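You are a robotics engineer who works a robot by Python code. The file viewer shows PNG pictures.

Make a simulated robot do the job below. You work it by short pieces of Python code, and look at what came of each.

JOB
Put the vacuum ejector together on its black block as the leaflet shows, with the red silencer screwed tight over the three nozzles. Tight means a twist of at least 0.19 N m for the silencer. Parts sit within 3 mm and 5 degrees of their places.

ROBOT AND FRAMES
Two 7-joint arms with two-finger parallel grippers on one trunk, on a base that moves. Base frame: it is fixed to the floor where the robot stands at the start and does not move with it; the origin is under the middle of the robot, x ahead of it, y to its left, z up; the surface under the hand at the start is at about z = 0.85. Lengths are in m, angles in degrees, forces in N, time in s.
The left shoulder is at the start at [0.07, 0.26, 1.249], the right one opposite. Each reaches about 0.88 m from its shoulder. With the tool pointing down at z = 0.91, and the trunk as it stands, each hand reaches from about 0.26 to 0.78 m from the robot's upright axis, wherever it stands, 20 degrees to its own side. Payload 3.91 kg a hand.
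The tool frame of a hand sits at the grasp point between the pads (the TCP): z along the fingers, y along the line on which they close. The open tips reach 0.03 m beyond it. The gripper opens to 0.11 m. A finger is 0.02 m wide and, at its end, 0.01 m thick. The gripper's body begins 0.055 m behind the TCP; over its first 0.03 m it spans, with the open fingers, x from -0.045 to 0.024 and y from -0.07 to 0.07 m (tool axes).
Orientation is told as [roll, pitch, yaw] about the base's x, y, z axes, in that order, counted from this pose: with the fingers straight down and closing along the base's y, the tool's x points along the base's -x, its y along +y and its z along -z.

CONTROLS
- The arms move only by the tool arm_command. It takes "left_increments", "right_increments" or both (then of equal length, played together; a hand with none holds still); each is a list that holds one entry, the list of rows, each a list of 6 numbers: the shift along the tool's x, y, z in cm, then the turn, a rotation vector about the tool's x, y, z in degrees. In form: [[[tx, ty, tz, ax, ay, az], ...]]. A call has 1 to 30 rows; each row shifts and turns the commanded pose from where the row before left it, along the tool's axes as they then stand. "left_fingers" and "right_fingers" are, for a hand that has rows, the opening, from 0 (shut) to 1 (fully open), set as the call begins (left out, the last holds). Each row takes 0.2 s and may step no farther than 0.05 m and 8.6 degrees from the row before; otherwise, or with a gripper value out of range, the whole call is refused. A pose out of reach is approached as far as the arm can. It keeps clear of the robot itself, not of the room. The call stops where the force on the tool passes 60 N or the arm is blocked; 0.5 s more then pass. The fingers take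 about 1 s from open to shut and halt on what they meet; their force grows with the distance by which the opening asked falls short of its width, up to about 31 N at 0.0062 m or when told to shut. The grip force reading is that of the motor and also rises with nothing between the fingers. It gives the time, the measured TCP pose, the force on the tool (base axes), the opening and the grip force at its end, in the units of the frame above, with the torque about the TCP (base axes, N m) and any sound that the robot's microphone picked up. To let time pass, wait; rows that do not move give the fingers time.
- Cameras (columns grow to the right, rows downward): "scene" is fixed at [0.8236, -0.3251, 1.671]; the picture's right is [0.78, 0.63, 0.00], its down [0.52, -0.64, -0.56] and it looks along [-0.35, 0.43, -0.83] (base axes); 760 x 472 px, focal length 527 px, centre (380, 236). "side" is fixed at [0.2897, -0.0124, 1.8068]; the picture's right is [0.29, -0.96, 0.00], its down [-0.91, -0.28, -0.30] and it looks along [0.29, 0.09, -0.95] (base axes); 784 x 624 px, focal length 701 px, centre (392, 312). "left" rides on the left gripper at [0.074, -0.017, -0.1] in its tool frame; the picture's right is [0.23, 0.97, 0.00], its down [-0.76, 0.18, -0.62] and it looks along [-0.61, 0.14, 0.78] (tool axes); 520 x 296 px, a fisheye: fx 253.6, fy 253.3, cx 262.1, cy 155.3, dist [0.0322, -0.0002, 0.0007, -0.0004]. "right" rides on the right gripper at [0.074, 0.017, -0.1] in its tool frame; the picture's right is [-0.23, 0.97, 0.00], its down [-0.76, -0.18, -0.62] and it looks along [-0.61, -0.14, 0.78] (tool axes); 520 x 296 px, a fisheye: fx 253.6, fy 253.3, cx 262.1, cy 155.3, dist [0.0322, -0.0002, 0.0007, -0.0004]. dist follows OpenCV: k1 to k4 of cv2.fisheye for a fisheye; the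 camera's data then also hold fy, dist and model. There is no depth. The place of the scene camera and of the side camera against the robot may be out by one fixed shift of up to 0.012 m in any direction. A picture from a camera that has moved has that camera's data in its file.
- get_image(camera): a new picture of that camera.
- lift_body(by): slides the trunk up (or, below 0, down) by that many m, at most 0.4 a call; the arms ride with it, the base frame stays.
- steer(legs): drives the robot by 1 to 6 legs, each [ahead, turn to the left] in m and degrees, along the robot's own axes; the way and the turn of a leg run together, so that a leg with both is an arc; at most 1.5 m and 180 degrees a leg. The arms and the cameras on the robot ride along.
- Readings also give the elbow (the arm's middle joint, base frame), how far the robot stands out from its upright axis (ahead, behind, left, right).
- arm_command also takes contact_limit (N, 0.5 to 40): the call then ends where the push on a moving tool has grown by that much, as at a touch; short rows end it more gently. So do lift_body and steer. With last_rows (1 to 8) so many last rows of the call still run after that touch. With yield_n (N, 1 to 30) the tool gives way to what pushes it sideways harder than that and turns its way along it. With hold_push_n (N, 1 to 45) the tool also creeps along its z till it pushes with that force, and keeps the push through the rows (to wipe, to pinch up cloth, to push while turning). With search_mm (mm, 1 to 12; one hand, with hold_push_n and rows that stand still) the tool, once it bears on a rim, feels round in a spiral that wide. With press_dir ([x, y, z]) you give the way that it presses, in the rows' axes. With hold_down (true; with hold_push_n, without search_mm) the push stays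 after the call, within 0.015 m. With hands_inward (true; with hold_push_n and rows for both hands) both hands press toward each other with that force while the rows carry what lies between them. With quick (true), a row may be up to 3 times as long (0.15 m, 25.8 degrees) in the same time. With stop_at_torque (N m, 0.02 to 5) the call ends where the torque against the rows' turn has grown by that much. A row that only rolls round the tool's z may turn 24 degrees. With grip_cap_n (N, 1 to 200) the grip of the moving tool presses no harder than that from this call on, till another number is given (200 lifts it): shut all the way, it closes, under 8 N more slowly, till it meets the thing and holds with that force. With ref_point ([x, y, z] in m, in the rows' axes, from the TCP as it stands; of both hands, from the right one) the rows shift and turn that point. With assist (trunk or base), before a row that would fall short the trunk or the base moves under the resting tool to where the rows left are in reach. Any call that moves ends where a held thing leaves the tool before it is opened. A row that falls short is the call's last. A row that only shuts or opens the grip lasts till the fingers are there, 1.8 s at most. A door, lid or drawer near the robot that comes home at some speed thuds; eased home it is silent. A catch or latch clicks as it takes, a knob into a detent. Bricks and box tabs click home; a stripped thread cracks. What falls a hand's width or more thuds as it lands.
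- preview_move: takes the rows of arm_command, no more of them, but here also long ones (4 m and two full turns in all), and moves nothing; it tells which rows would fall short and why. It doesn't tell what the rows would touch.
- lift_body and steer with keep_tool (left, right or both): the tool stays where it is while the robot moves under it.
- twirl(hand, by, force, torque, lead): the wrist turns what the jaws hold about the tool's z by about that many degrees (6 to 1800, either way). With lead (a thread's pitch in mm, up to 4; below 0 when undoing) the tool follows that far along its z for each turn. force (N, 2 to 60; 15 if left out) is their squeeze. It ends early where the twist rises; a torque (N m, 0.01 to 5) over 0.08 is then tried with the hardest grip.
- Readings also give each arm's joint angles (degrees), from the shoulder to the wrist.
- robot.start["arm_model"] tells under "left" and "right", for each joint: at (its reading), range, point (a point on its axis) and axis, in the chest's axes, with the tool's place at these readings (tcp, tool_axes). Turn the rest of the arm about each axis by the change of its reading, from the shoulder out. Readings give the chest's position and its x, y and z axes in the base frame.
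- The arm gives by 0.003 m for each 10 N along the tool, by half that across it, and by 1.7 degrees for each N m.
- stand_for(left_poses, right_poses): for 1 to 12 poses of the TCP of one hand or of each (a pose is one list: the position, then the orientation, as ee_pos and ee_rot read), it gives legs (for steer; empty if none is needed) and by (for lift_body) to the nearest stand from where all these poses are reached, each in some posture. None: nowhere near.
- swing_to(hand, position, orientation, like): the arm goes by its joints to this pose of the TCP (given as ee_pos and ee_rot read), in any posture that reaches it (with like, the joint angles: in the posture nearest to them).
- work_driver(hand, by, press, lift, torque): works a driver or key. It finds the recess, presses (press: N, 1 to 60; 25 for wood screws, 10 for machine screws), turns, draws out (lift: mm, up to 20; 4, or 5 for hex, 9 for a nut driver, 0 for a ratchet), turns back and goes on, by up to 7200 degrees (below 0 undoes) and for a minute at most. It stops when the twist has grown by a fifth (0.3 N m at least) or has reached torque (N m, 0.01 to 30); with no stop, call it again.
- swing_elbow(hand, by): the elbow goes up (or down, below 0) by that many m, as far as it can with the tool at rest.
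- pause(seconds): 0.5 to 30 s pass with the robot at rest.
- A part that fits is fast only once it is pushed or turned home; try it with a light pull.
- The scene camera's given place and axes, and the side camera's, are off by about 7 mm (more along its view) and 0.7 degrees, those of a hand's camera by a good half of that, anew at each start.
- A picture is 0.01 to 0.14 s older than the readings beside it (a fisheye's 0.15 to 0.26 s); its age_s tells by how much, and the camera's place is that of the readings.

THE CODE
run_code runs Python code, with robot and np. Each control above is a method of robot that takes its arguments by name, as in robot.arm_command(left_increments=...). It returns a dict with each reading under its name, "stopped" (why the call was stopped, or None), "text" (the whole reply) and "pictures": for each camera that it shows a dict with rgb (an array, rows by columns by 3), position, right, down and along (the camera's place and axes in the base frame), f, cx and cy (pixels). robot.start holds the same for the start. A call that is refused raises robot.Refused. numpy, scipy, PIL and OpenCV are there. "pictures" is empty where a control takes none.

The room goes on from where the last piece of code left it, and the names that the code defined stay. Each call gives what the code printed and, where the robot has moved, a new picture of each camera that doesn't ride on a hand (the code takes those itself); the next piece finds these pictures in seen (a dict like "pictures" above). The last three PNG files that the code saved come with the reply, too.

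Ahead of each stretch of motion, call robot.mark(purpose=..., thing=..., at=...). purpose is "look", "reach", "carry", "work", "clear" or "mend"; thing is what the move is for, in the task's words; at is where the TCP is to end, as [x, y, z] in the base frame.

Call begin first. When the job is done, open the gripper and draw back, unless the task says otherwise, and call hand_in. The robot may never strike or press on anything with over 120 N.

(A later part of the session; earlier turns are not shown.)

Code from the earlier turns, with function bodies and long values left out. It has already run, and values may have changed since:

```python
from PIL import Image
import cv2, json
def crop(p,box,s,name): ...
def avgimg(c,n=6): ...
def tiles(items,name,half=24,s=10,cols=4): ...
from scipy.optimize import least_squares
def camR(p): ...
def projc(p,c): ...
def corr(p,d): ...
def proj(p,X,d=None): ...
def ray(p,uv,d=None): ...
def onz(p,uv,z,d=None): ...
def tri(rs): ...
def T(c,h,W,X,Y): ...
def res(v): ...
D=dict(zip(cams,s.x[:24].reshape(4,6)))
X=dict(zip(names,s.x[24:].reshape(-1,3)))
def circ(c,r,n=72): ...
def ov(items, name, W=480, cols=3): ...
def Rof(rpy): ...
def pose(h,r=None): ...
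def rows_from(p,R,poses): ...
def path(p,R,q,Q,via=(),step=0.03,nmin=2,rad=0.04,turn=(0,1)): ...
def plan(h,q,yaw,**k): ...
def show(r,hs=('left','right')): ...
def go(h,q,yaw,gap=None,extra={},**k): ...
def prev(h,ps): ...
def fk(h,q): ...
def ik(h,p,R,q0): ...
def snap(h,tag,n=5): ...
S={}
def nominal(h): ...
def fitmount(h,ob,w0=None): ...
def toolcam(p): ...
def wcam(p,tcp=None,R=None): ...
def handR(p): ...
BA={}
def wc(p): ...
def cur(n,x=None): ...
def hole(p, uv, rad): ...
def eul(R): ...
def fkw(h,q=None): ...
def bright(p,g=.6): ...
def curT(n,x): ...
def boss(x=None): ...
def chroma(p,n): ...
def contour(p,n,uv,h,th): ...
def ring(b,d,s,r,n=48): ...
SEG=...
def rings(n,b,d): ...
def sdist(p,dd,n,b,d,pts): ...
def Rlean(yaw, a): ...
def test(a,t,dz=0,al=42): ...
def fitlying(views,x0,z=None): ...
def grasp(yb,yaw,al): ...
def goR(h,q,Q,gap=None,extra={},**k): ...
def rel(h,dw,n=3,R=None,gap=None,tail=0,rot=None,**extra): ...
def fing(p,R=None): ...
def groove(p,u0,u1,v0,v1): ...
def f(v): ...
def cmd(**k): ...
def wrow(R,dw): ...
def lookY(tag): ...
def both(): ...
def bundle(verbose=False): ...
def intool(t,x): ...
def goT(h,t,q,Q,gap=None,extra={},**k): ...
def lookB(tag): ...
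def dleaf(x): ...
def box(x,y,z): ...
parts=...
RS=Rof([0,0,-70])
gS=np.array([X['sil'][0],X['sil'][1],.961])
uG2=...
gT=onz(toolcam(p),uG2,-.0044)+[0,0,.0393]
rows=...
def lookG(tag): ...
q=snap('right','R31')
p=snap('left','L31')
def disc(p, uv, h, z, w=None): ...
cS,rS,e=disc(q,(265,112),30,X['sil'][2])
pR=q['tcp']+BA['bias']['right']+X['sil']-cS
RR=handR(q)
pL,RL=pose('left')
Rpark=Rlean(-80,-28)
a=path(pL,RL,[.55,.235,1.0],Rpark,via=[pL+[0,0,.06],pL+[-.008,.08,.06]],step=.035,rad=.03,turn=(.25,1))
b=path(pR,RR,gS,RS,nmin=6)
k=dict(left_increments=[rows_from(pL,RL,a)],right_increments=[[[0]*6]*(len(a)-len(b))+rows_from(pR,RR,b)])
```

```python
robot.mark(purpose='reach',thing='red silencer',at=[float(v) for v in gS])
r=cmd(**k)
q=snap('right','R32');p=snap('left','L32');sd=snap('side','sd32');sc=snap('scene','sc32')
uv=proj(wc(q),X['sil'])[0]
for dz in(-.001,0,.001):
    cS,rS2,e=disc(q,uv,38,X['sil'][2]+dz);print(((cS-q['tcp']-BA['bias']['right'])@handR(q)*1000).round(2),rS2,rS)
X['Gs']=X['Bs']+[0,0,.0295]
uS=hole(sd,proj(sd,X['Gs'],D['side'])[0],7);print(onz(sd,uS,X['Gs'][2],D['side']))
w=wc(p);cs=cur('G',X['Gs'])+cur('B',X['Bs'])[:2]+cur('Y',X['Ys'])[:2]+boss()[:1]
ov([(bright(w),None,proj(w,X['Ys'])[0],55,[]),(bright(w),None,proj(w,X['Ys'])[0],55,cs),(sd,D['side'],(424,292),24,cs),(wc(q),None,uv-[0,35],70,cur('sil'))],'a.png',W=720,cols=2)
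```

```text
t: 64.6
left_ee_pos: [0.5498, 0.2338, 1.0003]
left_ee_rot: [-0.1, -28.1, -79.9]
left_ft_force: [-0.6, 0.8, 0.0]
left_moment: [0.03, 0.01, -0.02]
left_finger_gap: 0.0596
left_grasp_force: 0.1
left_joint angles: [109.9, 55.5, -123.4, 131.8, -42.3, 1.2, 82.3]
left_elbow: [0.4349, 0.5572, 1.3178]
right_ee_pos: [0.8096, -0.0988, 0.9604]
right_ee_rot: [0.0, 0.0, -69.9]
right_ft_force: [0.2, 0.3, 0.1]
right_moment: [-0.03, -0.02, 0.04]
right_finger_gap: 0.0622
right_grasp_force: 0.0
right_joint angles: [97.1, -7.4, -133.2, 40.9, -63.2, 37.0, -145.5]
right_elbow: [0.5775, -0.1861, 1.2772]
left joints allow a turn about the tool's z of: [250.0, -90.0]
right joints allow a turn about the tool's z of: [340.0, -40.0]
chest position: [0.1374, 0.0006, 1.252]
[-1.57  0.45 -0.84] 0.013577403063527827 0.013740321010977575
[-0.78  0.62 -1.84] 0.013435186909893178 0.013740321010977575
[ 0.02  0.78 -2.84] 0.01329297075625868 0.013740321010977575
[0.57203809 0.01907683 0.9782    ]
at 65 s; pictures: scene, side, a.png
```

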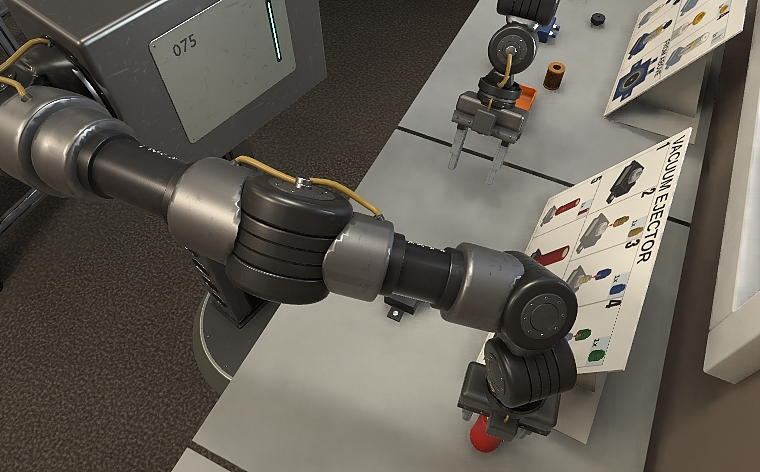

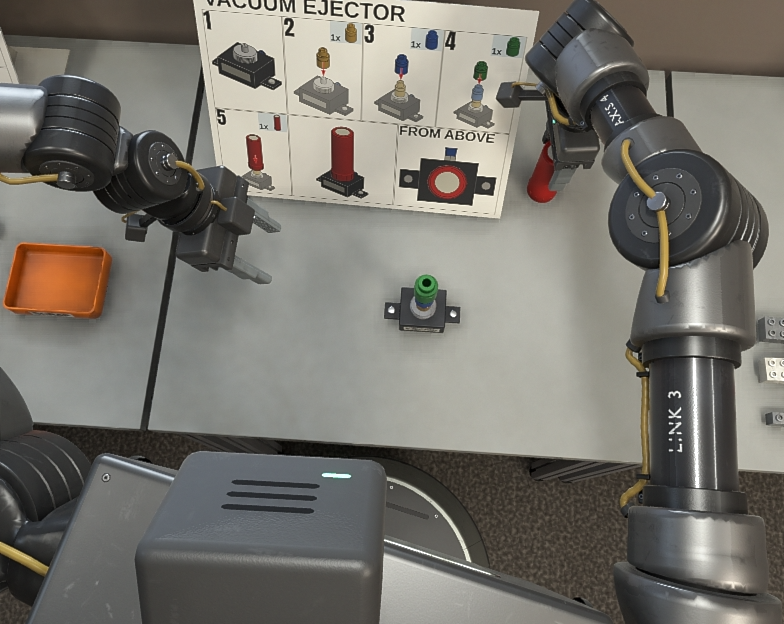

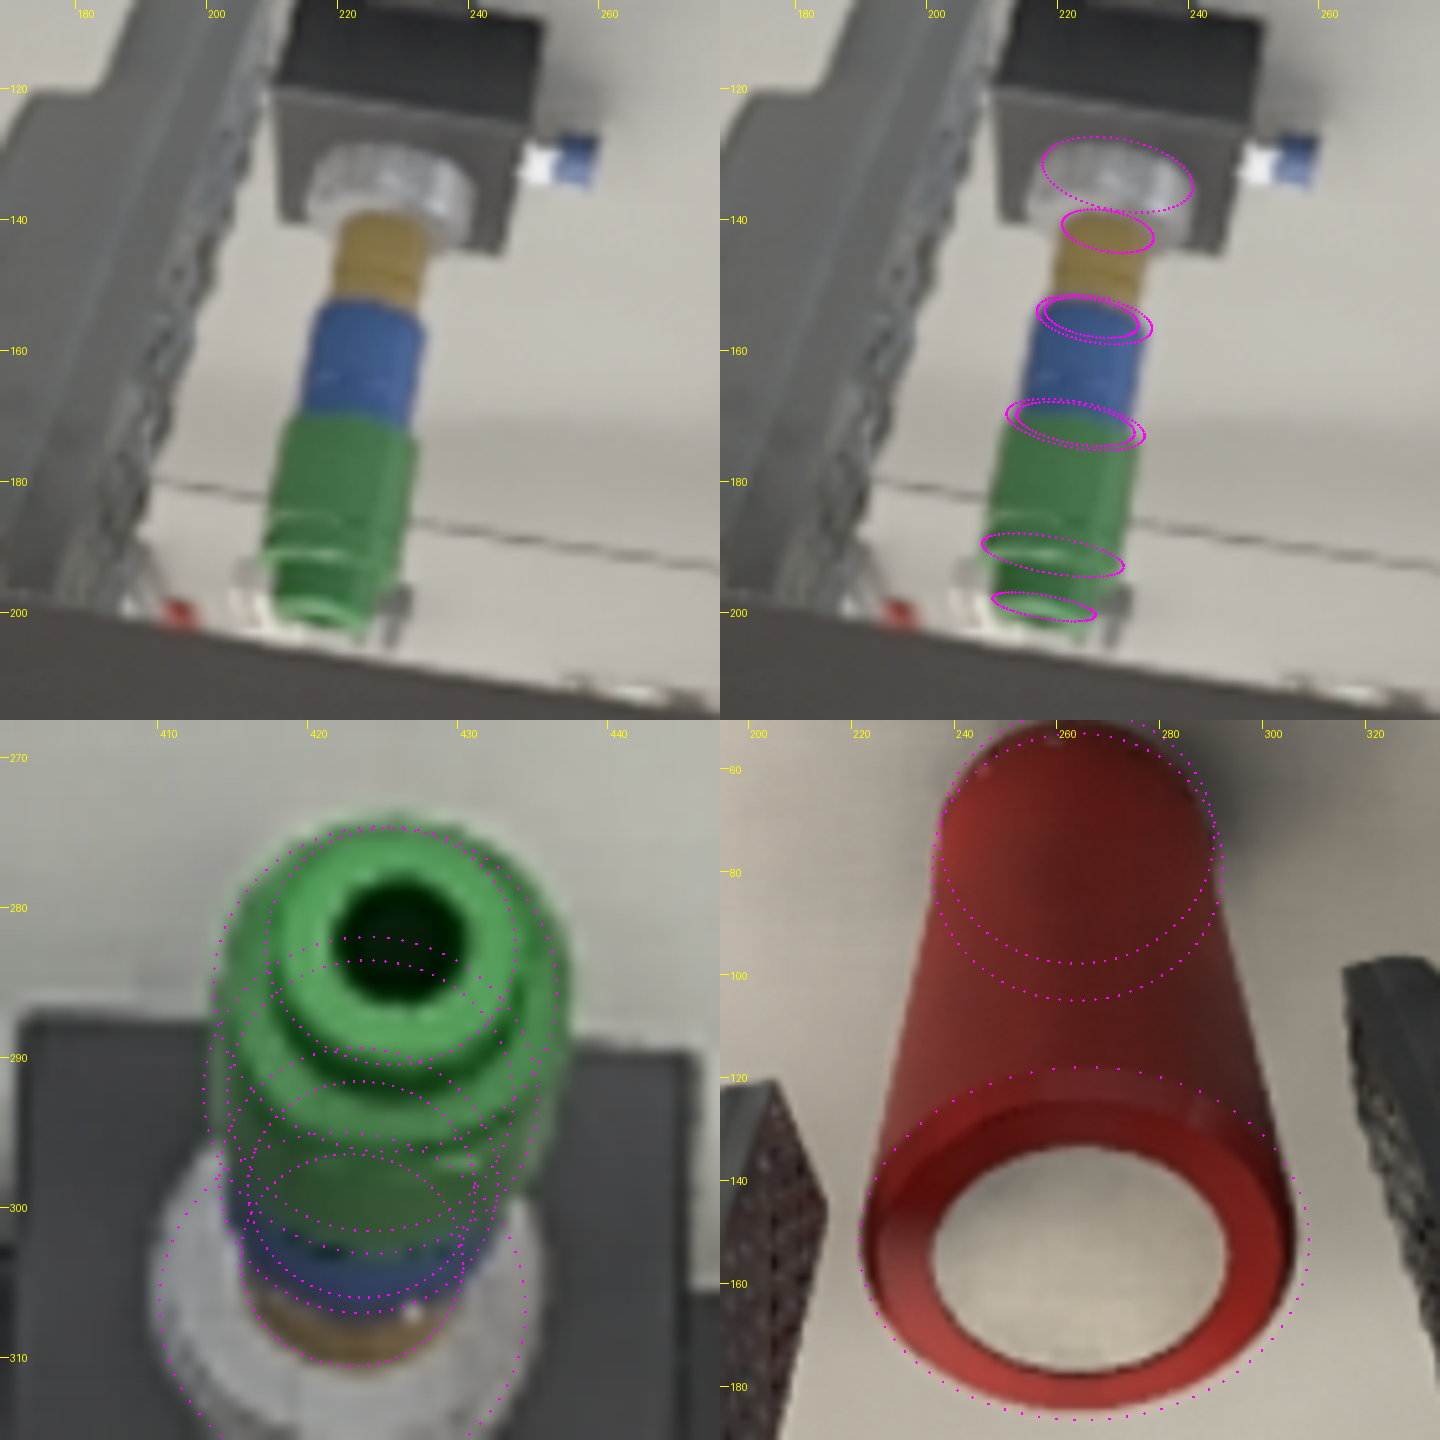

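```python
r=cmd(right_increments=[[[-.07,.06,0,0,0,0],[0]*6]],right_fingers=0)
q=snap('right','R33');tc=toolcam(q)
SEG['sil']=[(0,.012,.0212),(.012,.1095,.0202)]
def fitsil(q,free=False):
    tc=toolcam(q);c=contour(q,'sil',(264,118),80,.2)
    if q['gap']<.05: c=c[(c[:,1]<94)|(c[:,1]>176)]
    up=handR(q).T@[0,0,1.]
    def f(v):
        d=np.array([v[3],v[4],-1]);d/=np.linalg.norm(d)
        return np.r_[sdist(tc,None,'sil',v[:3],d,c)-v[5],(v[2]-.1085)/.0003,(v[3:5]-up[:2])/(.01 if free else .0001)]
    s=least_squares(f,[0,0,.109,0,0,0],x_scale=[.001]*3+[.01,.01,1],loss='soft_l1',f_scale=.5);v=s.x;print((v[:3]*1000).round(2),np.degrees(v[3:5]).round(2),v[5],s.fun.std())
    d=np.array([v[3],v[4],-1]);return v[:3],d/np.linalg.norm(d)
fitsil(S['R32']);fitsil(S['R32'],True);fitsil(q);sT,sD=fitsil(q,True)
ov([(tc,None,(264,118),80,rings('sil',sT,sD))],'a.png',W=960)
p0,R=pose('right');RT=Rof([0,0,-60])
hovS=np.array([.5713,.0193,.979+.1085+.02])
ps=path(p0,R,hovS,RT,via=[p0+[-.004,-.002,.04],(.70,-.09,1.112),hovS+[.03,-.03,.005]],step=.024,rad=.05,turn=(.4,1))
for t,Q in ps: print(t.round(3),min(float(dleaf(v@Q.T+t).min().round(3)) for n,v in parts.items()),(dleaf(t+np.outer(np.linspace(0,.11,8),[0,0,-1])).min()-.021).round(3))
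rows=rows_from(p0,R,ps);print(robot.preview_move(right_increments=[rows])['text'])
```

```text
t: 65.8
right_ee_pos: [0.8101, -0.0988, 0.9613]
right_ee_rot: [0.0, -0.1, -69.9]
right_ft_force: [-0.6, 0.4, 1.8]
right_moment: [-0.02, -0.02, 0.02]
right_finger_gap: 0.0427
right_grasp_force: 31.0
right_joint angles: [97.0, -7.9, -134.0, 39.9, -63.1, 38.0, -145.8]
right_elbow: [0.5831, -0.1863, 1.2772]
right joints allow a turn about the tool's z of: [340.0, -40.0]
chest position: [0.1369, 0.0009, 1.252]
[ -1.33   0.28 109.8 ] [0.01 0.02] 0.08891132554627326 0.4829274001470873
[ -1.05   0.16 109.16] [0.18 0.19] -0.08152012994291517 0.4491687285295985
[ -1.62  -0.77 112.36] [-0.04 -0.04] 0.7349955816006567 0.8603446201909187
[ -0.26  -0.61 108.63] [1.09 0.55] 0.18209559318611598 0.28730308667038235
[ 0.809 -0.099  0.969] 0.022 0.039
[ 0.808 -0.1    0.98 ] 0.022 0.04
[ 0.805 -0.1    0.993] 0.022 0.039
[ 0.797 -0.1    1.007] 0.023 0.037
[ 0.786 -0.099  1.022] 0.033 0.034
[ 0.772 -0.097  1.036] 0.035 0.035
[ 0.758 -0.096  1.052] 0.044 0.041
[ 0.742 -0.094  1.068] 0.061 0.054
[ 0.726 -0.092  1.084] 0.08 0.07
[ 0.708 -0.087  1.098] 0.1 0.087
[ 0.689 -0.078  1.107] 0.117 0.104
[ 0.67  -0.065  1.112] 0.132 0.119
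[ 0.652 -0.052  1.112] 0.144 0.132
[ 0.636 -0.038  1.112] 0.156 0.144
[ 0.62  -0.026  1.112] 0.167 0.155
[ 0.606 -0.014  1.112] 0.177 0.164
[ 0.594 -0.003  1.111] 0.185 0.172
[0.585 0.006 1.11 ] 0.191 0.179
[0.577 0.014 1.108] 0.196 0.183
[0.571 0.019 1.108] 0.199 0.186
every row is in reach
at 66 s; pictures: scene, side, a.png
```

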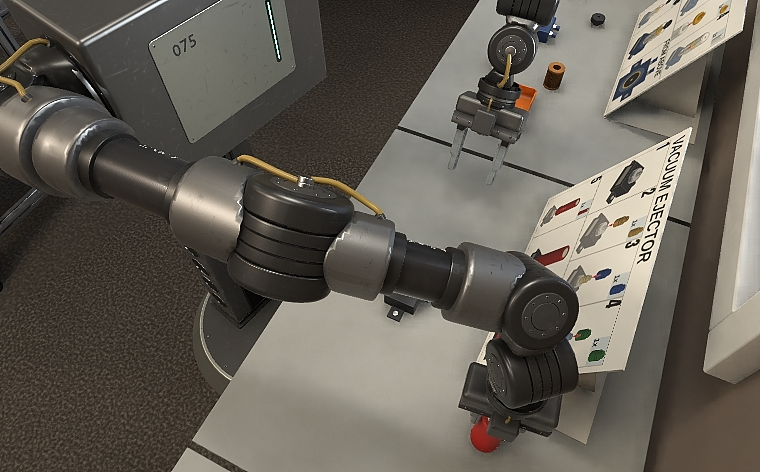

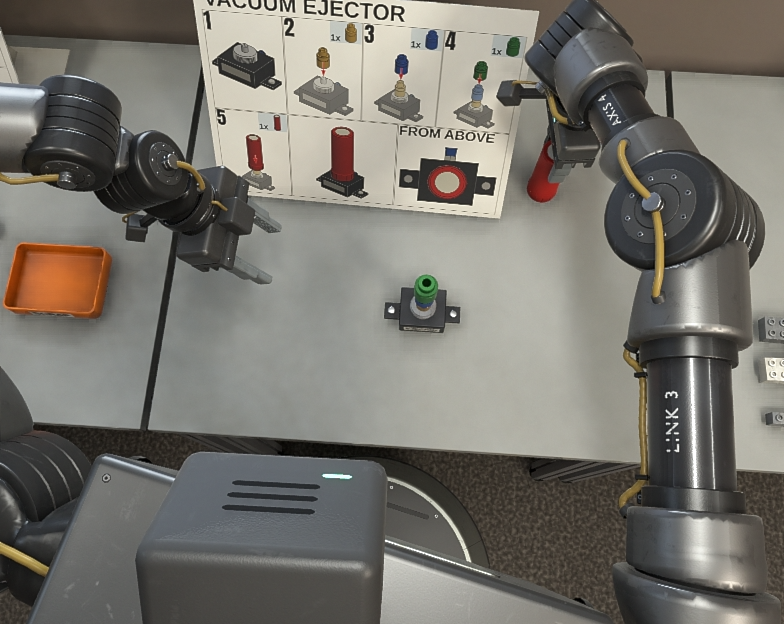

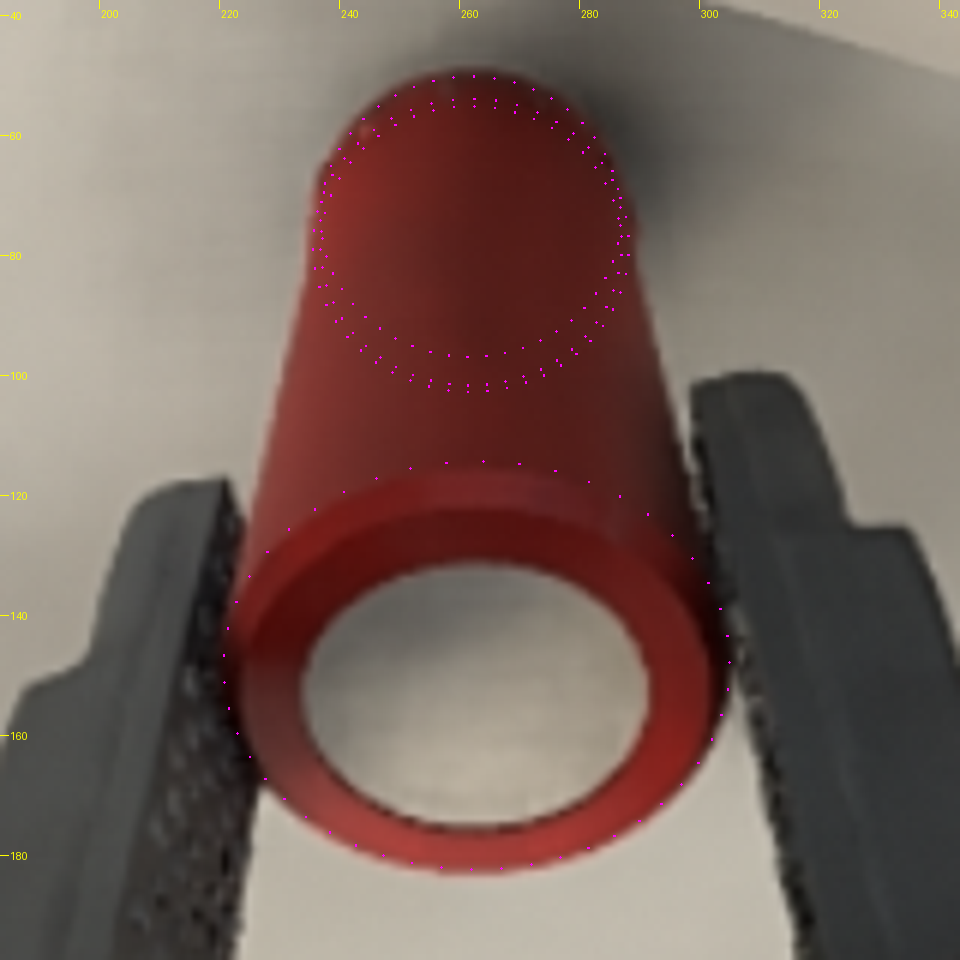

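```python
robot.mark(purpose='carry',thing='red silencer',at=[.571,.019,.999])
r=cmd(right_increments=[rows])
SEG['sil']=[(0,.012,.0218),(.012,.107,.0202),(.107,.1095,.0185)]
sT=np.array([-.0003,-.0005,.1095]);sD=np.array([0,0,-1.])
def lookS(tag,zc,hs=(60,30,55)):
    q=snap('right','R'+tag);p=snap('left','L'+tag);sd=snap('side','sd'+tag);sc=snap('scene','sc'+tag)
    HR=handR(q);b=q['tcp']+BA['bias']['right']+HR@sT;print('mouth',b.round(4),eul(HR))
    cs=rings('sil',b,HR@sD)[:2]+[circ(X['pin']-[0,0,.0225],.0182)]
    if b[2]>.94: cs+=cur('G',X['Gs'])
    m=np.array([.571,.019,zc]);w=wc(p)
    ov([(bright(wc(q),.8),None,(262,60),hs[0],cs),(bright(sc,.8),D['scene'],proj(sc,m,D['scene'])[0],hs[1],cs),(bright(sd,.8),D['side'],proj(sd,m,D['side'])[0],hs[1],cs),(bright(w),None,proj(w,m)[0],hs[2],cs)],'a.png',W=720,cols=2)
X['Gs']=np.array([.5718,.0190,.9792])
lookS('34',.97)
```

```text
t: 70.2
right_ee_pos: [0.5718, 0.0212, 1.1075]
right_ee_rot: [0.1, 0.0, -60.2]
right_ft_force: [-0.4, 0.1, -1.6]
right_moment: [0.04, -0.01, -0.03]
right_finger_gap: 0.0427
right_grasp_force: 30.7
right_joint angles: [120.0, -2.3, -104.6, 103.0, -67.5, 25.6, -103.1]
right_elbow: [0.5355, -0.2157, 1.4329]
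right joints allow a turn about the tool's z of: [270.0, -70.0]
chest position: [0.1362, 0.0006, 1.2514]
mouth [0.5714 0.0207 0.9981] [ 7.000e-02  1.000e-02 -6.029e+01]
at 70 s; pictures: scene, side, a.png
```

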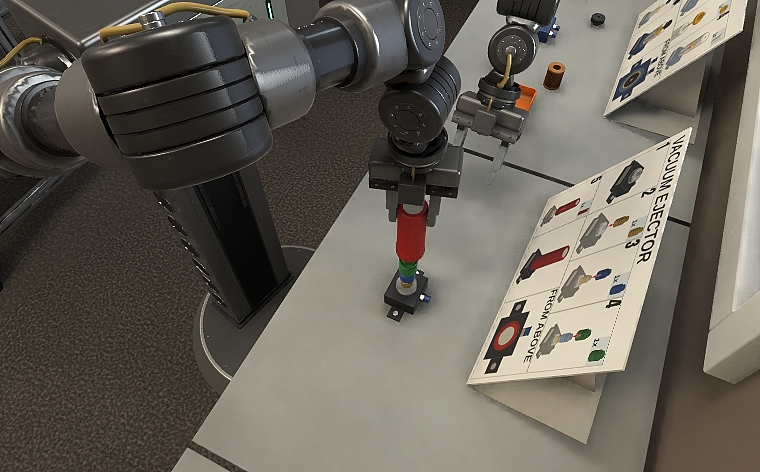

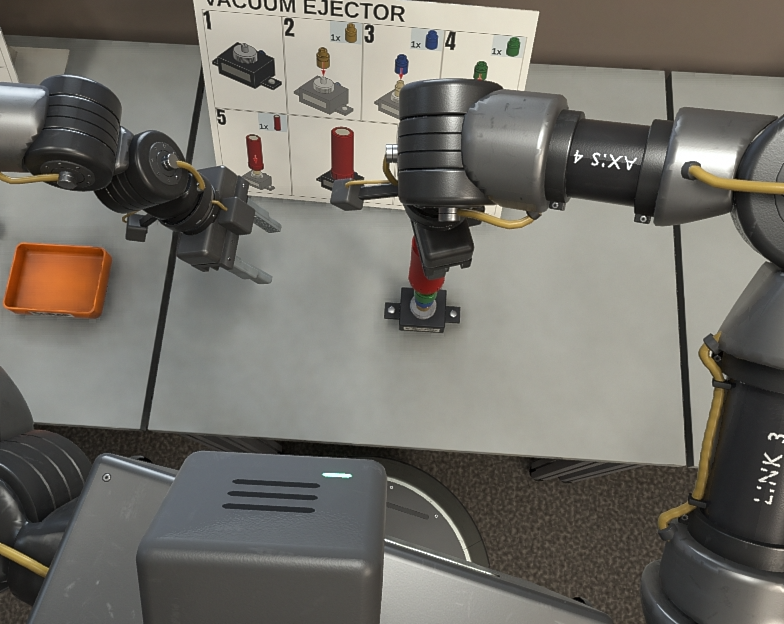

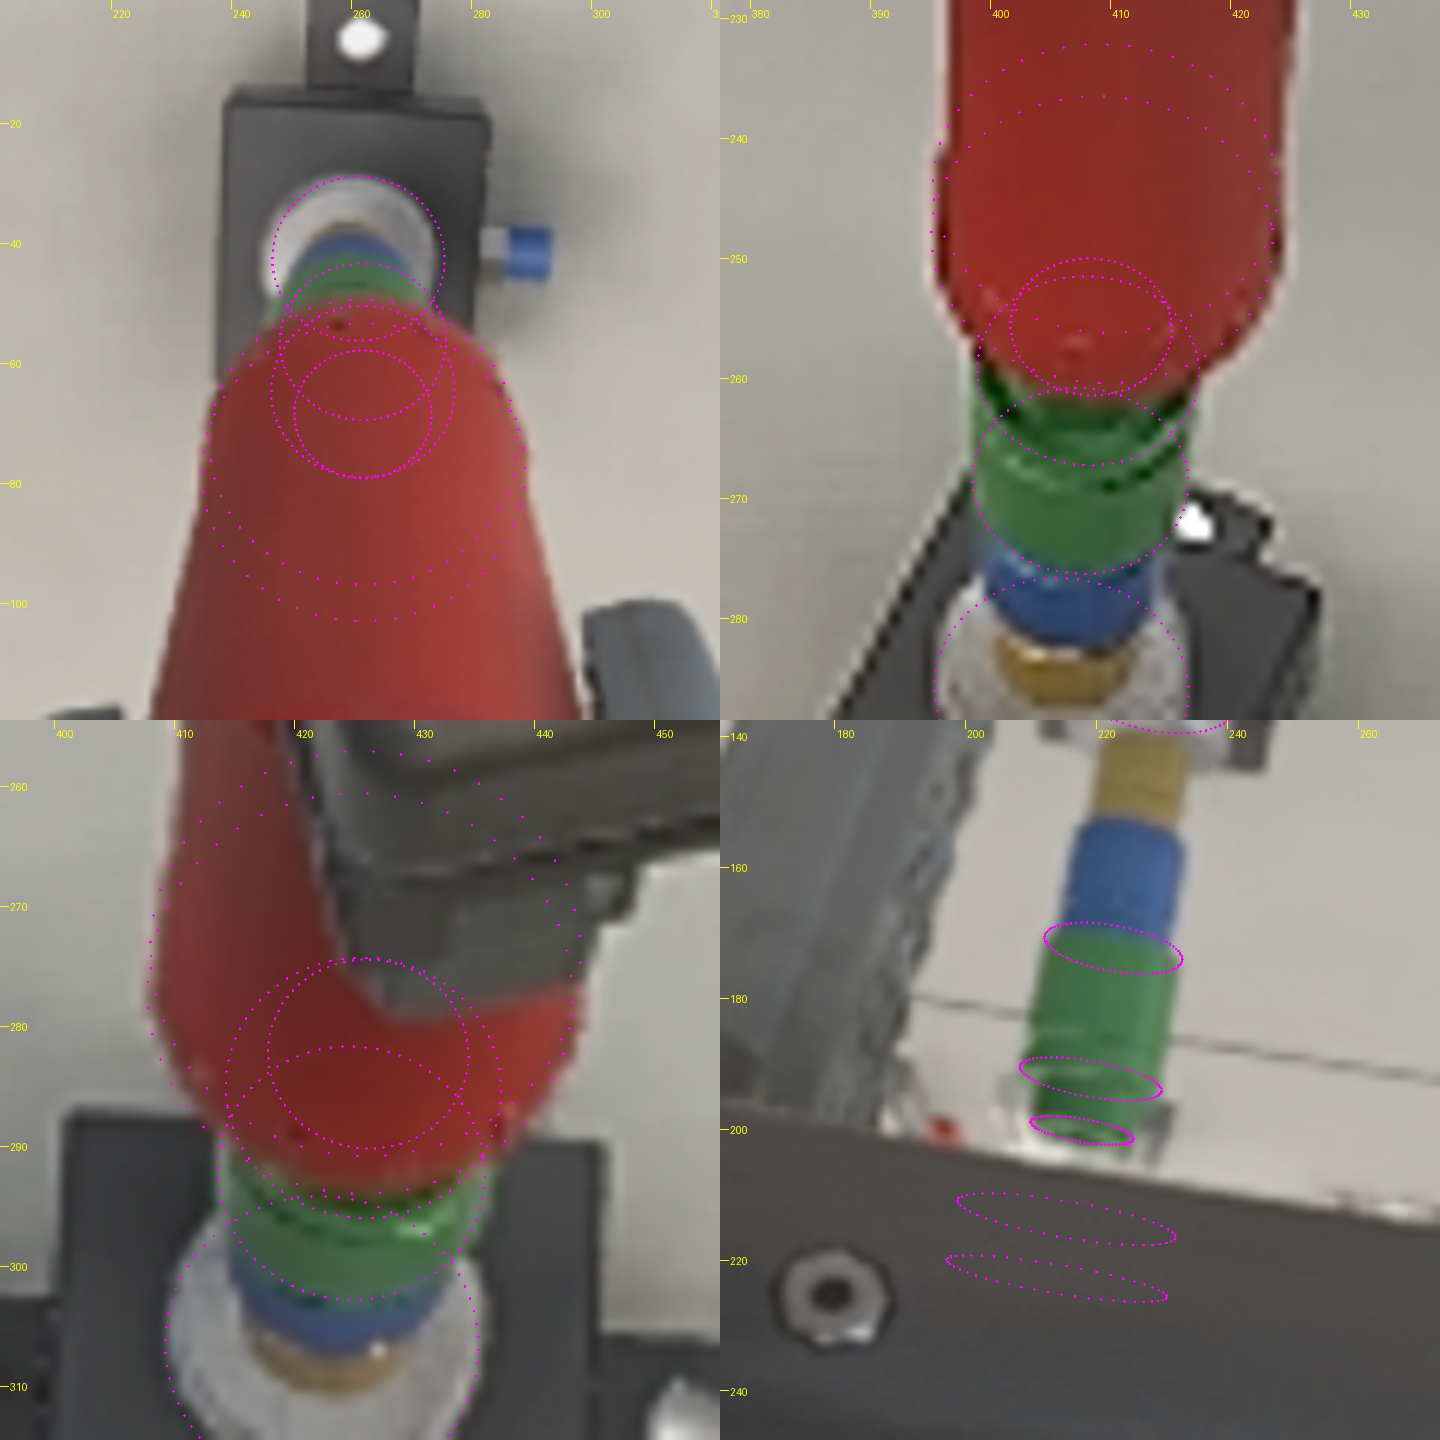

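```python
def mouth(tag):
    q=S['R'+tag];HR=handR(q);b=q['tcp']+BA['bias']['right']+HR@sT;d=HR@sD;V=[]
    for t,c in(('sc','scene'),('sd','side')):
        p=S[t+tag];uv=proj(p,b,D[c])[0];k=contour(p,'sil',uv,30,.2);k=k[k[:,1]>uv[1]+(-8 if c=='scene' else 4)];V.append((p,D[c],k))
    def f(v): return np.r_[np.concatenate([sdist(p,dd,'sil',v[:3],d,k)-v[3] for p,dd,k in V]),(v[2]-b[2])/.0005]
    s=least_squares(f,np.r_[b,0],x_scale=[.001]*3+[1],loss='soft_l1',f_scale=.4);print('mouth fit',s.x.round(4),s.fun.std(),'off pin',((s.x[:3]-X['pin'])*1000).round(1));return s.x[:3]
m=mouth('34');HR=handR(S['R34'])
ax=np.array([.5709,.0193,0]);dxy=(ax-m)*[1,1,0];print(dxy)
assert np.linalg.norm(dxy)<.004
drop=m[2]-.898
rows=[wrow(HR,dxy/3+[0,0,-.005])]*3+[wrow(HR,[0,0,-(drop-.015)/17])]*17
r=cmd(right_increments=[rows],contact_limit=4)
lookS('35',.9,(50,22,30))
```

```text
mouth fit [0.5727 0.0197 0.9974 0.0106] 0.3274539039500438 off pin [ 1.9  0.2 95.5]
[-0.00175545 -0.00039508 -0.        ]
t: 74.7
right_ee_pos: [0.5682, 0.0188, 1.0065]
right_ee_rot: [0.1, 0.0, -60.3]
right_ft_force: [0.3, 0.7, -1.3]
right_moment: [-0.01, 0.02, 0.02]
right_finger_gap: 0.0427
right_grasp_force: 30.9
right_joint angles: [109.1, -4.5, -110.7, 103.8, -64.0, 13.3, -101.9]
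right_elbow: [0.5645, -0.2045, 1.3604]
right joints allow a turn about the tool's z of: [270.0, -70.0]
chest position: [0.1363, 0.0006, 1.2514]
mouth [0.5678 0.0183 0.8971] [ 1.000e-01 -1.000e-02 -6.025e+01]
at 75 s; pictures: scene, side, a.png
```

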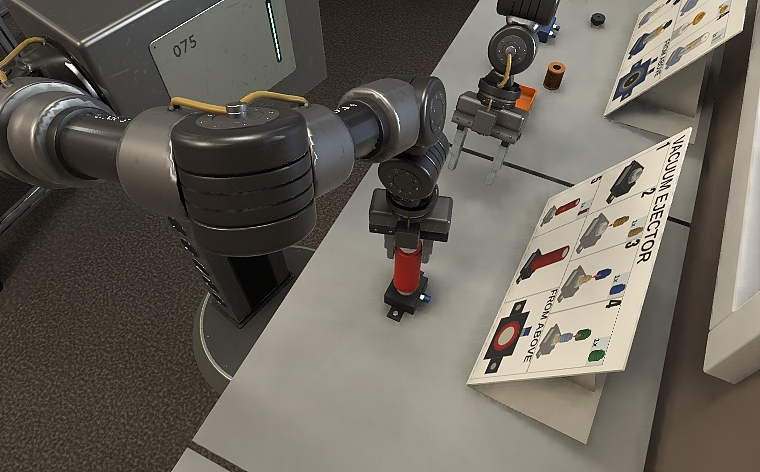

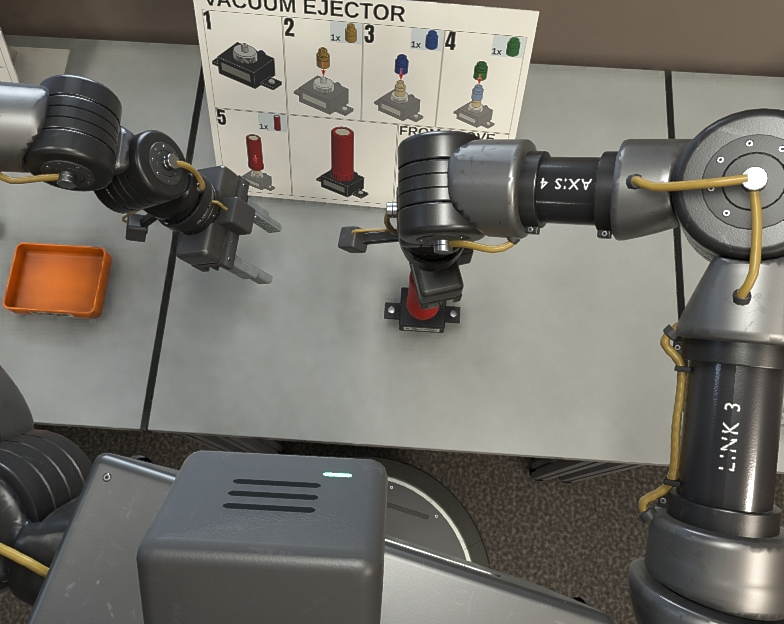

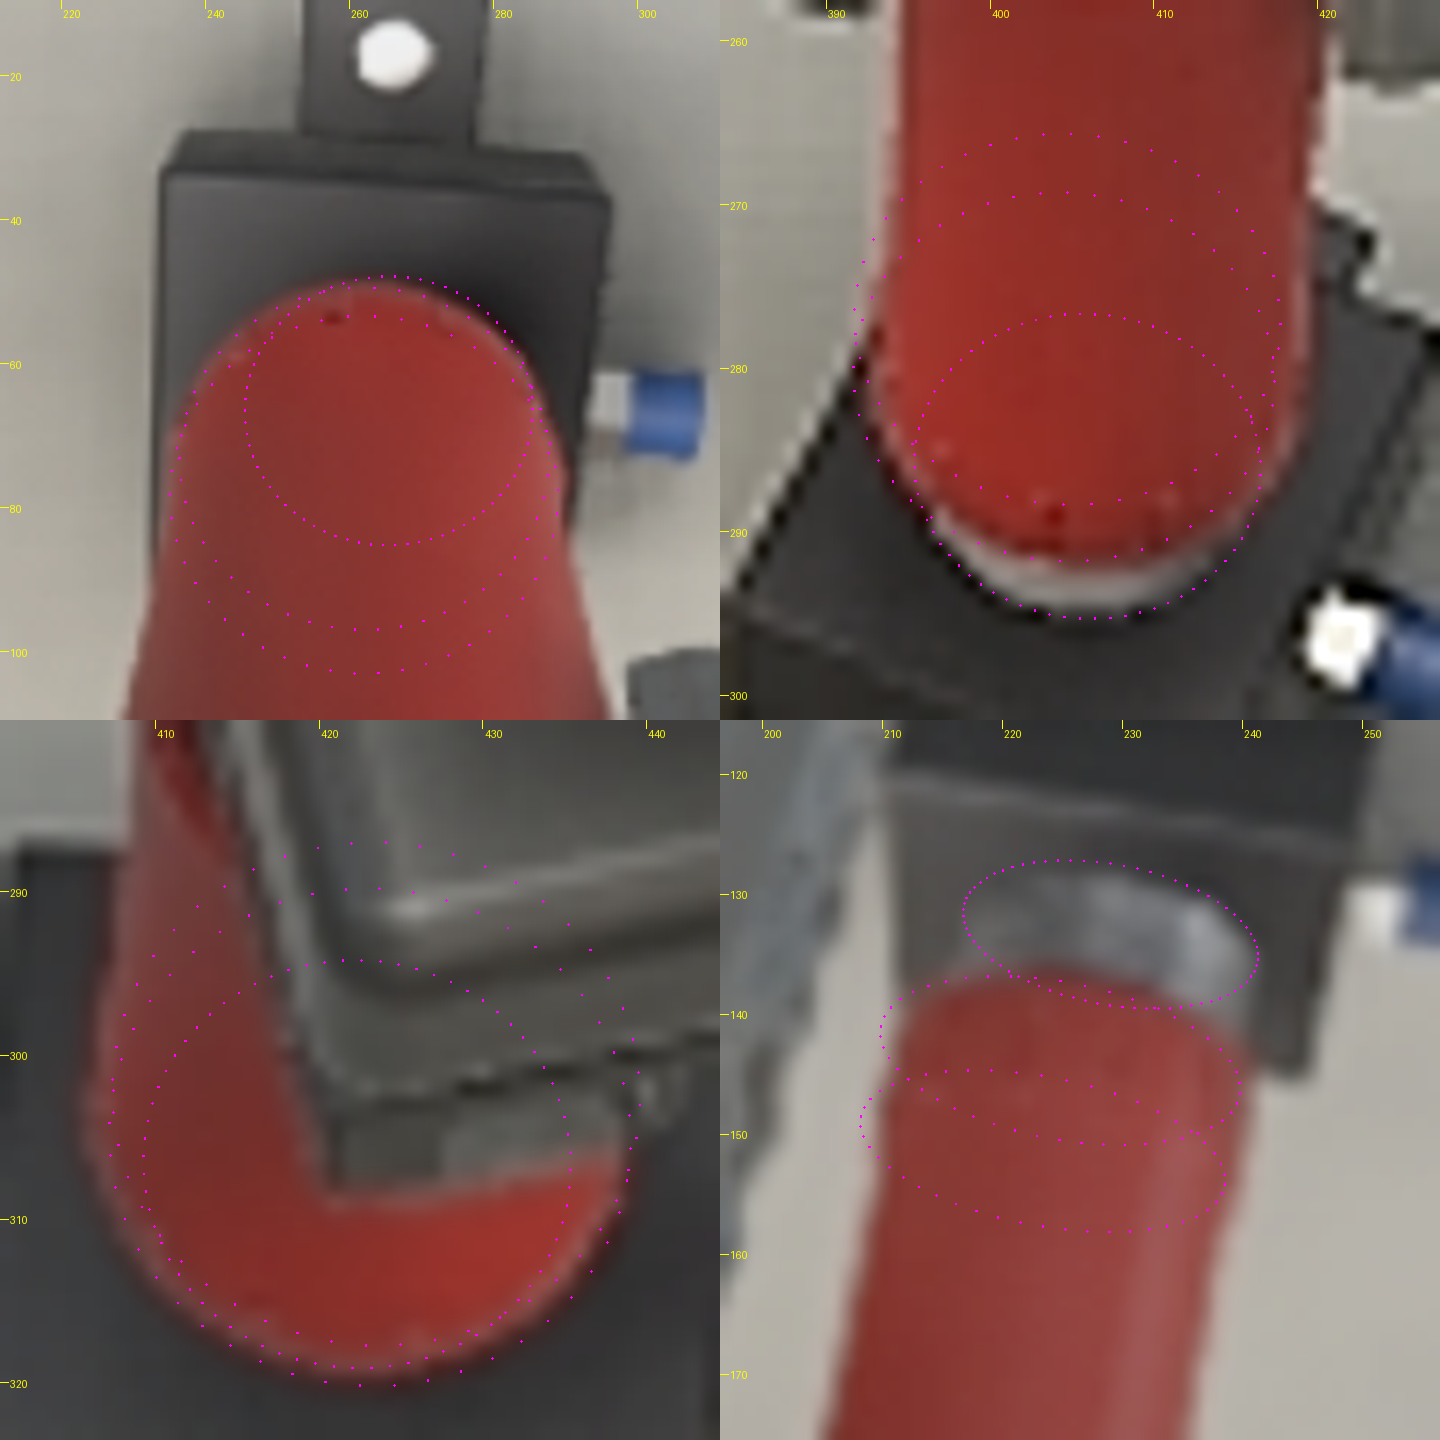

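```python
m=mouth('35');q=S['R35'];w=wc(q);HR=handR(q)
es=[]
for n,uv in [('cNL',(233.5,33.8)),('cFL',(296.9,38.0)),('sL',(266.0,17.0))]:
    e=onz(w,uv,X[n][2])-X[n];es.append(e);print(n,(e*1000).round(2))
b=q['tcp']+BA['bias']['right']+HR@sT-np.mean(es,0);print('by hand camera',((b-X['pin'])*1000).round(2))
print('block centre',np.mean([X[n] for n in('cFL','cFR','cNL','cNR')],0).round(4),X['pin'].round(4))
```

```text
mouth fit [0.569  0.0188 0.8972 0.492 ] 0.44514008208108224 off pin [-1.7 -0.7 -4.7]
cNL [-1.59 -2.21  0.  ]
cFL [-1.44 -2.13  0.  ]
sL [-2.02 -1.51  0.  ]
by hand camera [-1.23  0.75 -4.73]
block centre [0.5708 0.0193 0.8789] [0.5707 0.0195 0.9019]
at 75 s; pictures: none, as the robot has not moved
```

```python
rows=[wrow(HR,[.0006,-.0001,-.0012])]*2+[wrow(HR,[0,0,-.0016])]*9
r=cmd(right_increments=[rows],contact_limit=5)
lookS('36',.9,(50,22,30));m=mouth('36')
```

```text
t: 77.1
right_ee_pos: [0.5717, 0.0179, 0.9984]
right_ee_rot: [0.0, 0.0, -60.3]
right_ft_force: [-0.1, -0.8, 0.1]
right_moment: [-0.04, 0.1, 0.01]
right_finger_gap: 0.0427
right_grasp_force: 30.7
right_joint angles: [108.1, -4.6, -111.4, 103.3, -63.7, 12.5, -102.3]
right_elbow: [0.5678, -0.203, 1.3584]
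right joints allow a turn about the tool's z of: [280.0, -70.0]
chest position: [0.1361, 0.0004, 1.2514]
stopped in row 9 (right hand): the force on the tool changed by as much as was asked; the commanded pose now lies on the row's line, as far along as the tool got
mouth [0.571  0.0173 0.889 ] [-5.000e-02  3.000e-02 -6.024e+01]
mouth fit [0.5709 0.018  0.8868 0.5617] 3.2420818773338205 off pin [  0.1  -1.5 -15.1]
at 77 s; pictures: scene, side, a.png
```

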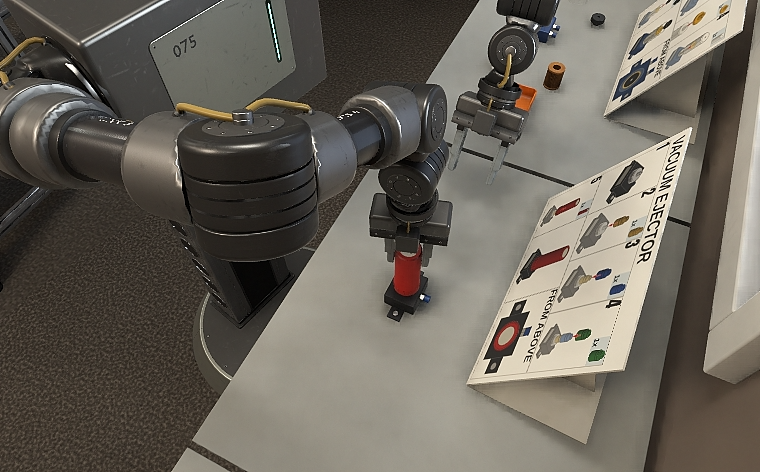

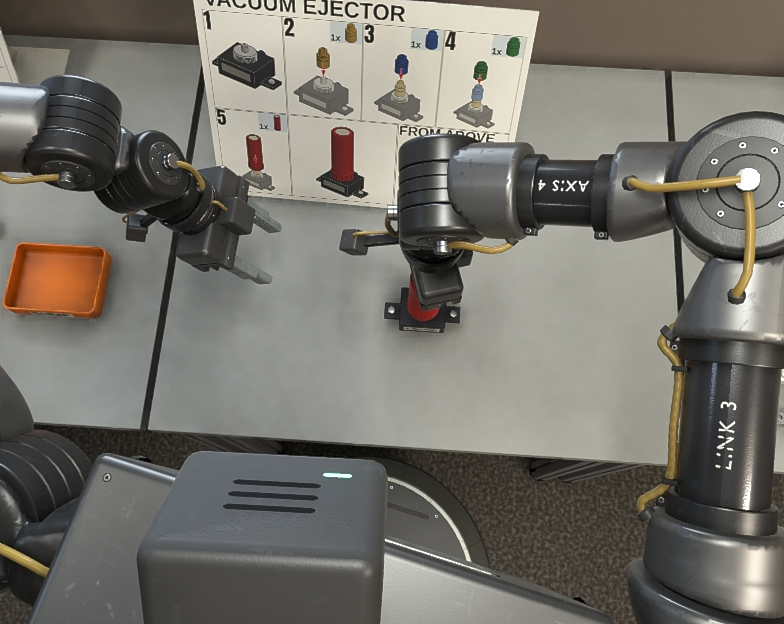

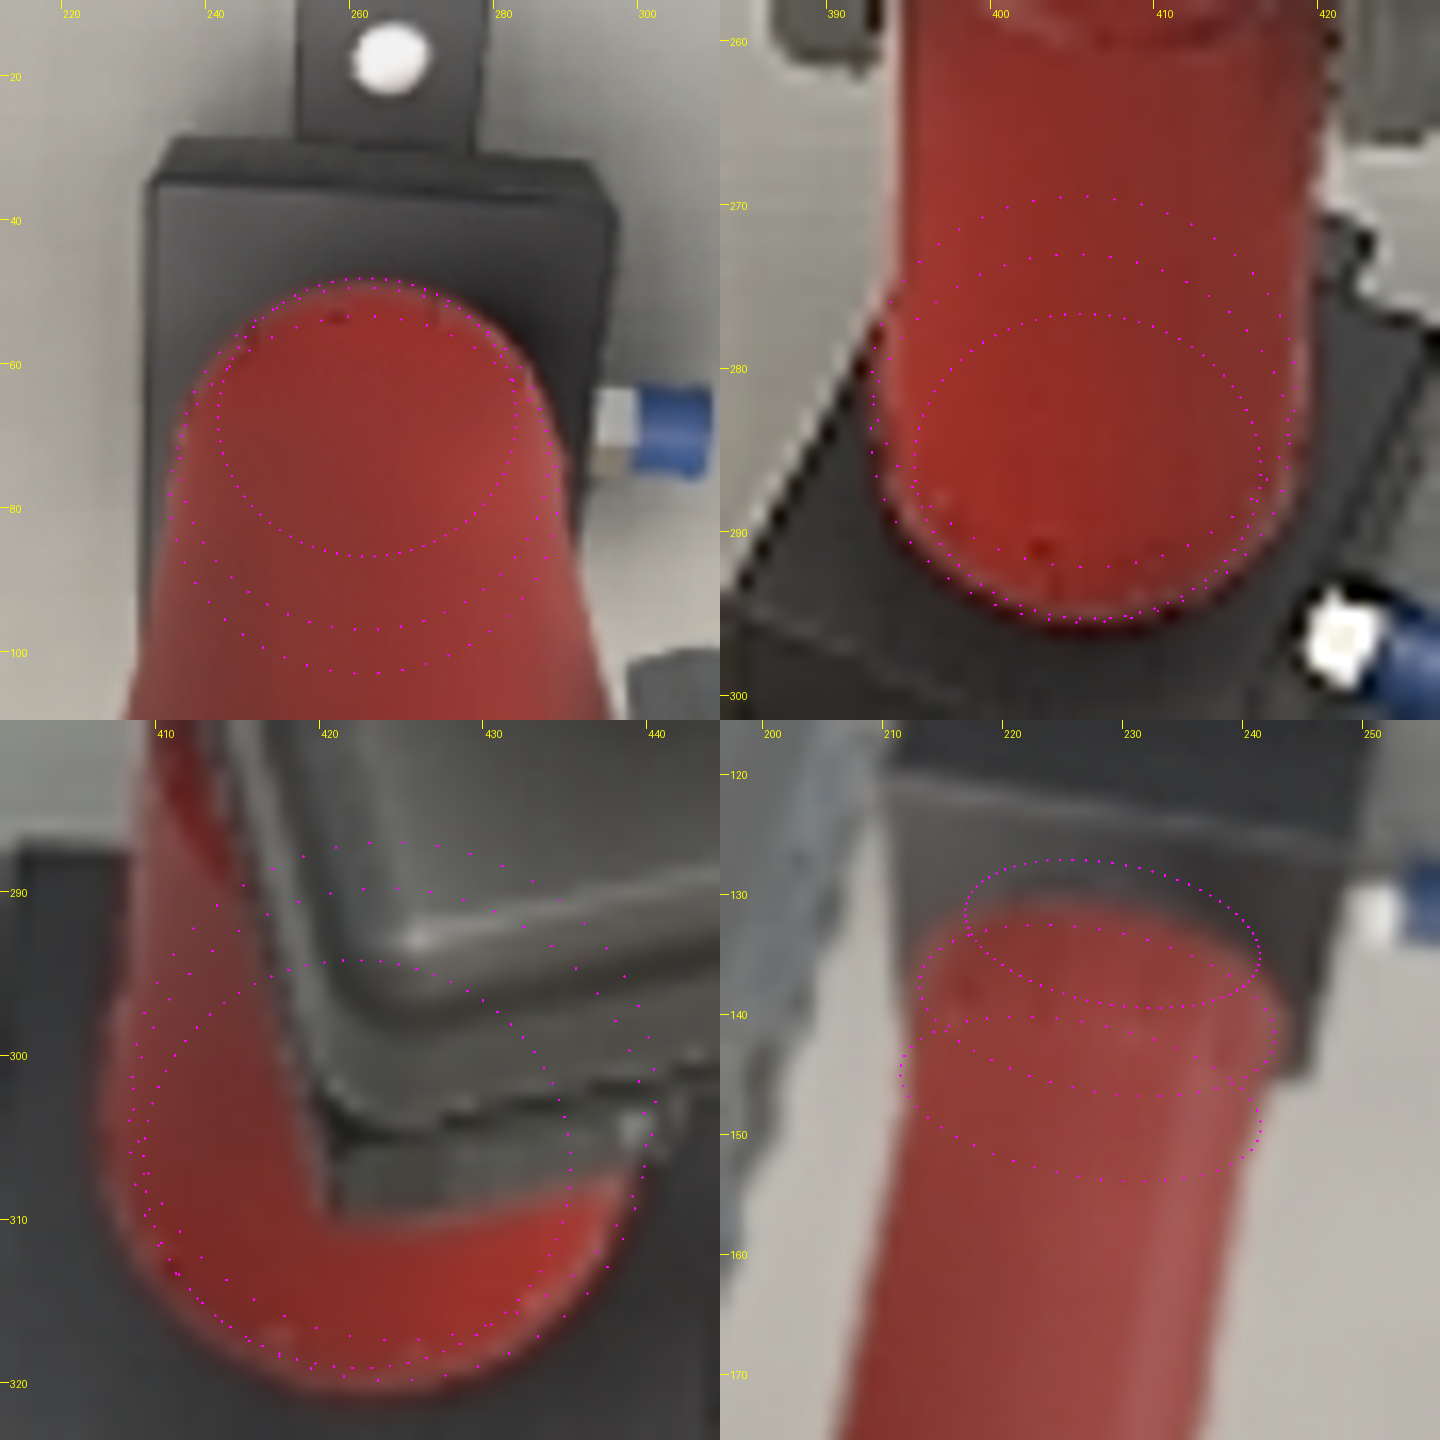

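```python
def edgeL(tag):
    p=S['L'+tag];a=p['rgb'].astype(float);c=(a[...,0]-a[...,1])[:,222:231].mean(1);hi=c[137:140].mean();lo=c[118:121].mean()
    vs=np.arange(120,138,.01);v=vs[np.argmax(np.interp(vs,np.arange(len(c)),c)>(hi+lo)/2)]
    g=a.sum(2)[:,218:244].mean(1);vs=np.arange(96,116,.01);gi=np.interp(vs,np.arange(len(g)),g)
    b=np.clip((a[...,2]-a[...,0])[122:142,248:266]-15,0,None);vb=(b.sum(1)*np.arange(122,142)).sum()/b.sum()
    print('edge',v.round(2),'ref',vb.round(2),'diff',(v-vb).round(2));return v-vb
e0=edgeL('36')
rows=[[0]*6]*2+[[0,0,0,0,0,a] for a in [8,14]+[20]*11+[12]]
print(robot.preview_move(right_increments=[rows])['text'])
robot.mark(purpose='work',thing='red silencer',at=[.571,.019,.991])
r=cmd(right_increments=[rows],hold_push_n=5,stop_at_torque=.15)
sT=np.array([-.0003,-.0005,.111])
lookS('37',.9,(50,22,30));e1=edgeL('37')
```

```text
edge 131.3 ref 130.9 diff 0.4
every row is in reach
t: 80.7
right_ee_pos: [0.5706, 0.0182, 0.9963]
right_ee_rot: [-0.1, 0.0, 45.7]
right_ft_force: [-0.7, -0.2, 6.5]
right_moment: [-0.03, 0.02, 0.04]
right_finger_gap: 0.0427
right_grasp_force: 31.1
right_joint angles: [95.1, -2.2, -94.1, 100.1, -84.9, 4.3, 146.6]
right_elbow: [0.5812, -0.2141, 1.2848]
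right joints allow a turn about the tool's z of: [20.0, -330.0]
chest position: [0.1358, 0.0004, 1.2515]
mouth [0.571  0.0178 0.8855] [-7.000e-02  1.000e-02  4.571e+01]
edge 130.45 ref 131.04 diff -0.59
at 81 s; pictures: scene, side, a.png
```

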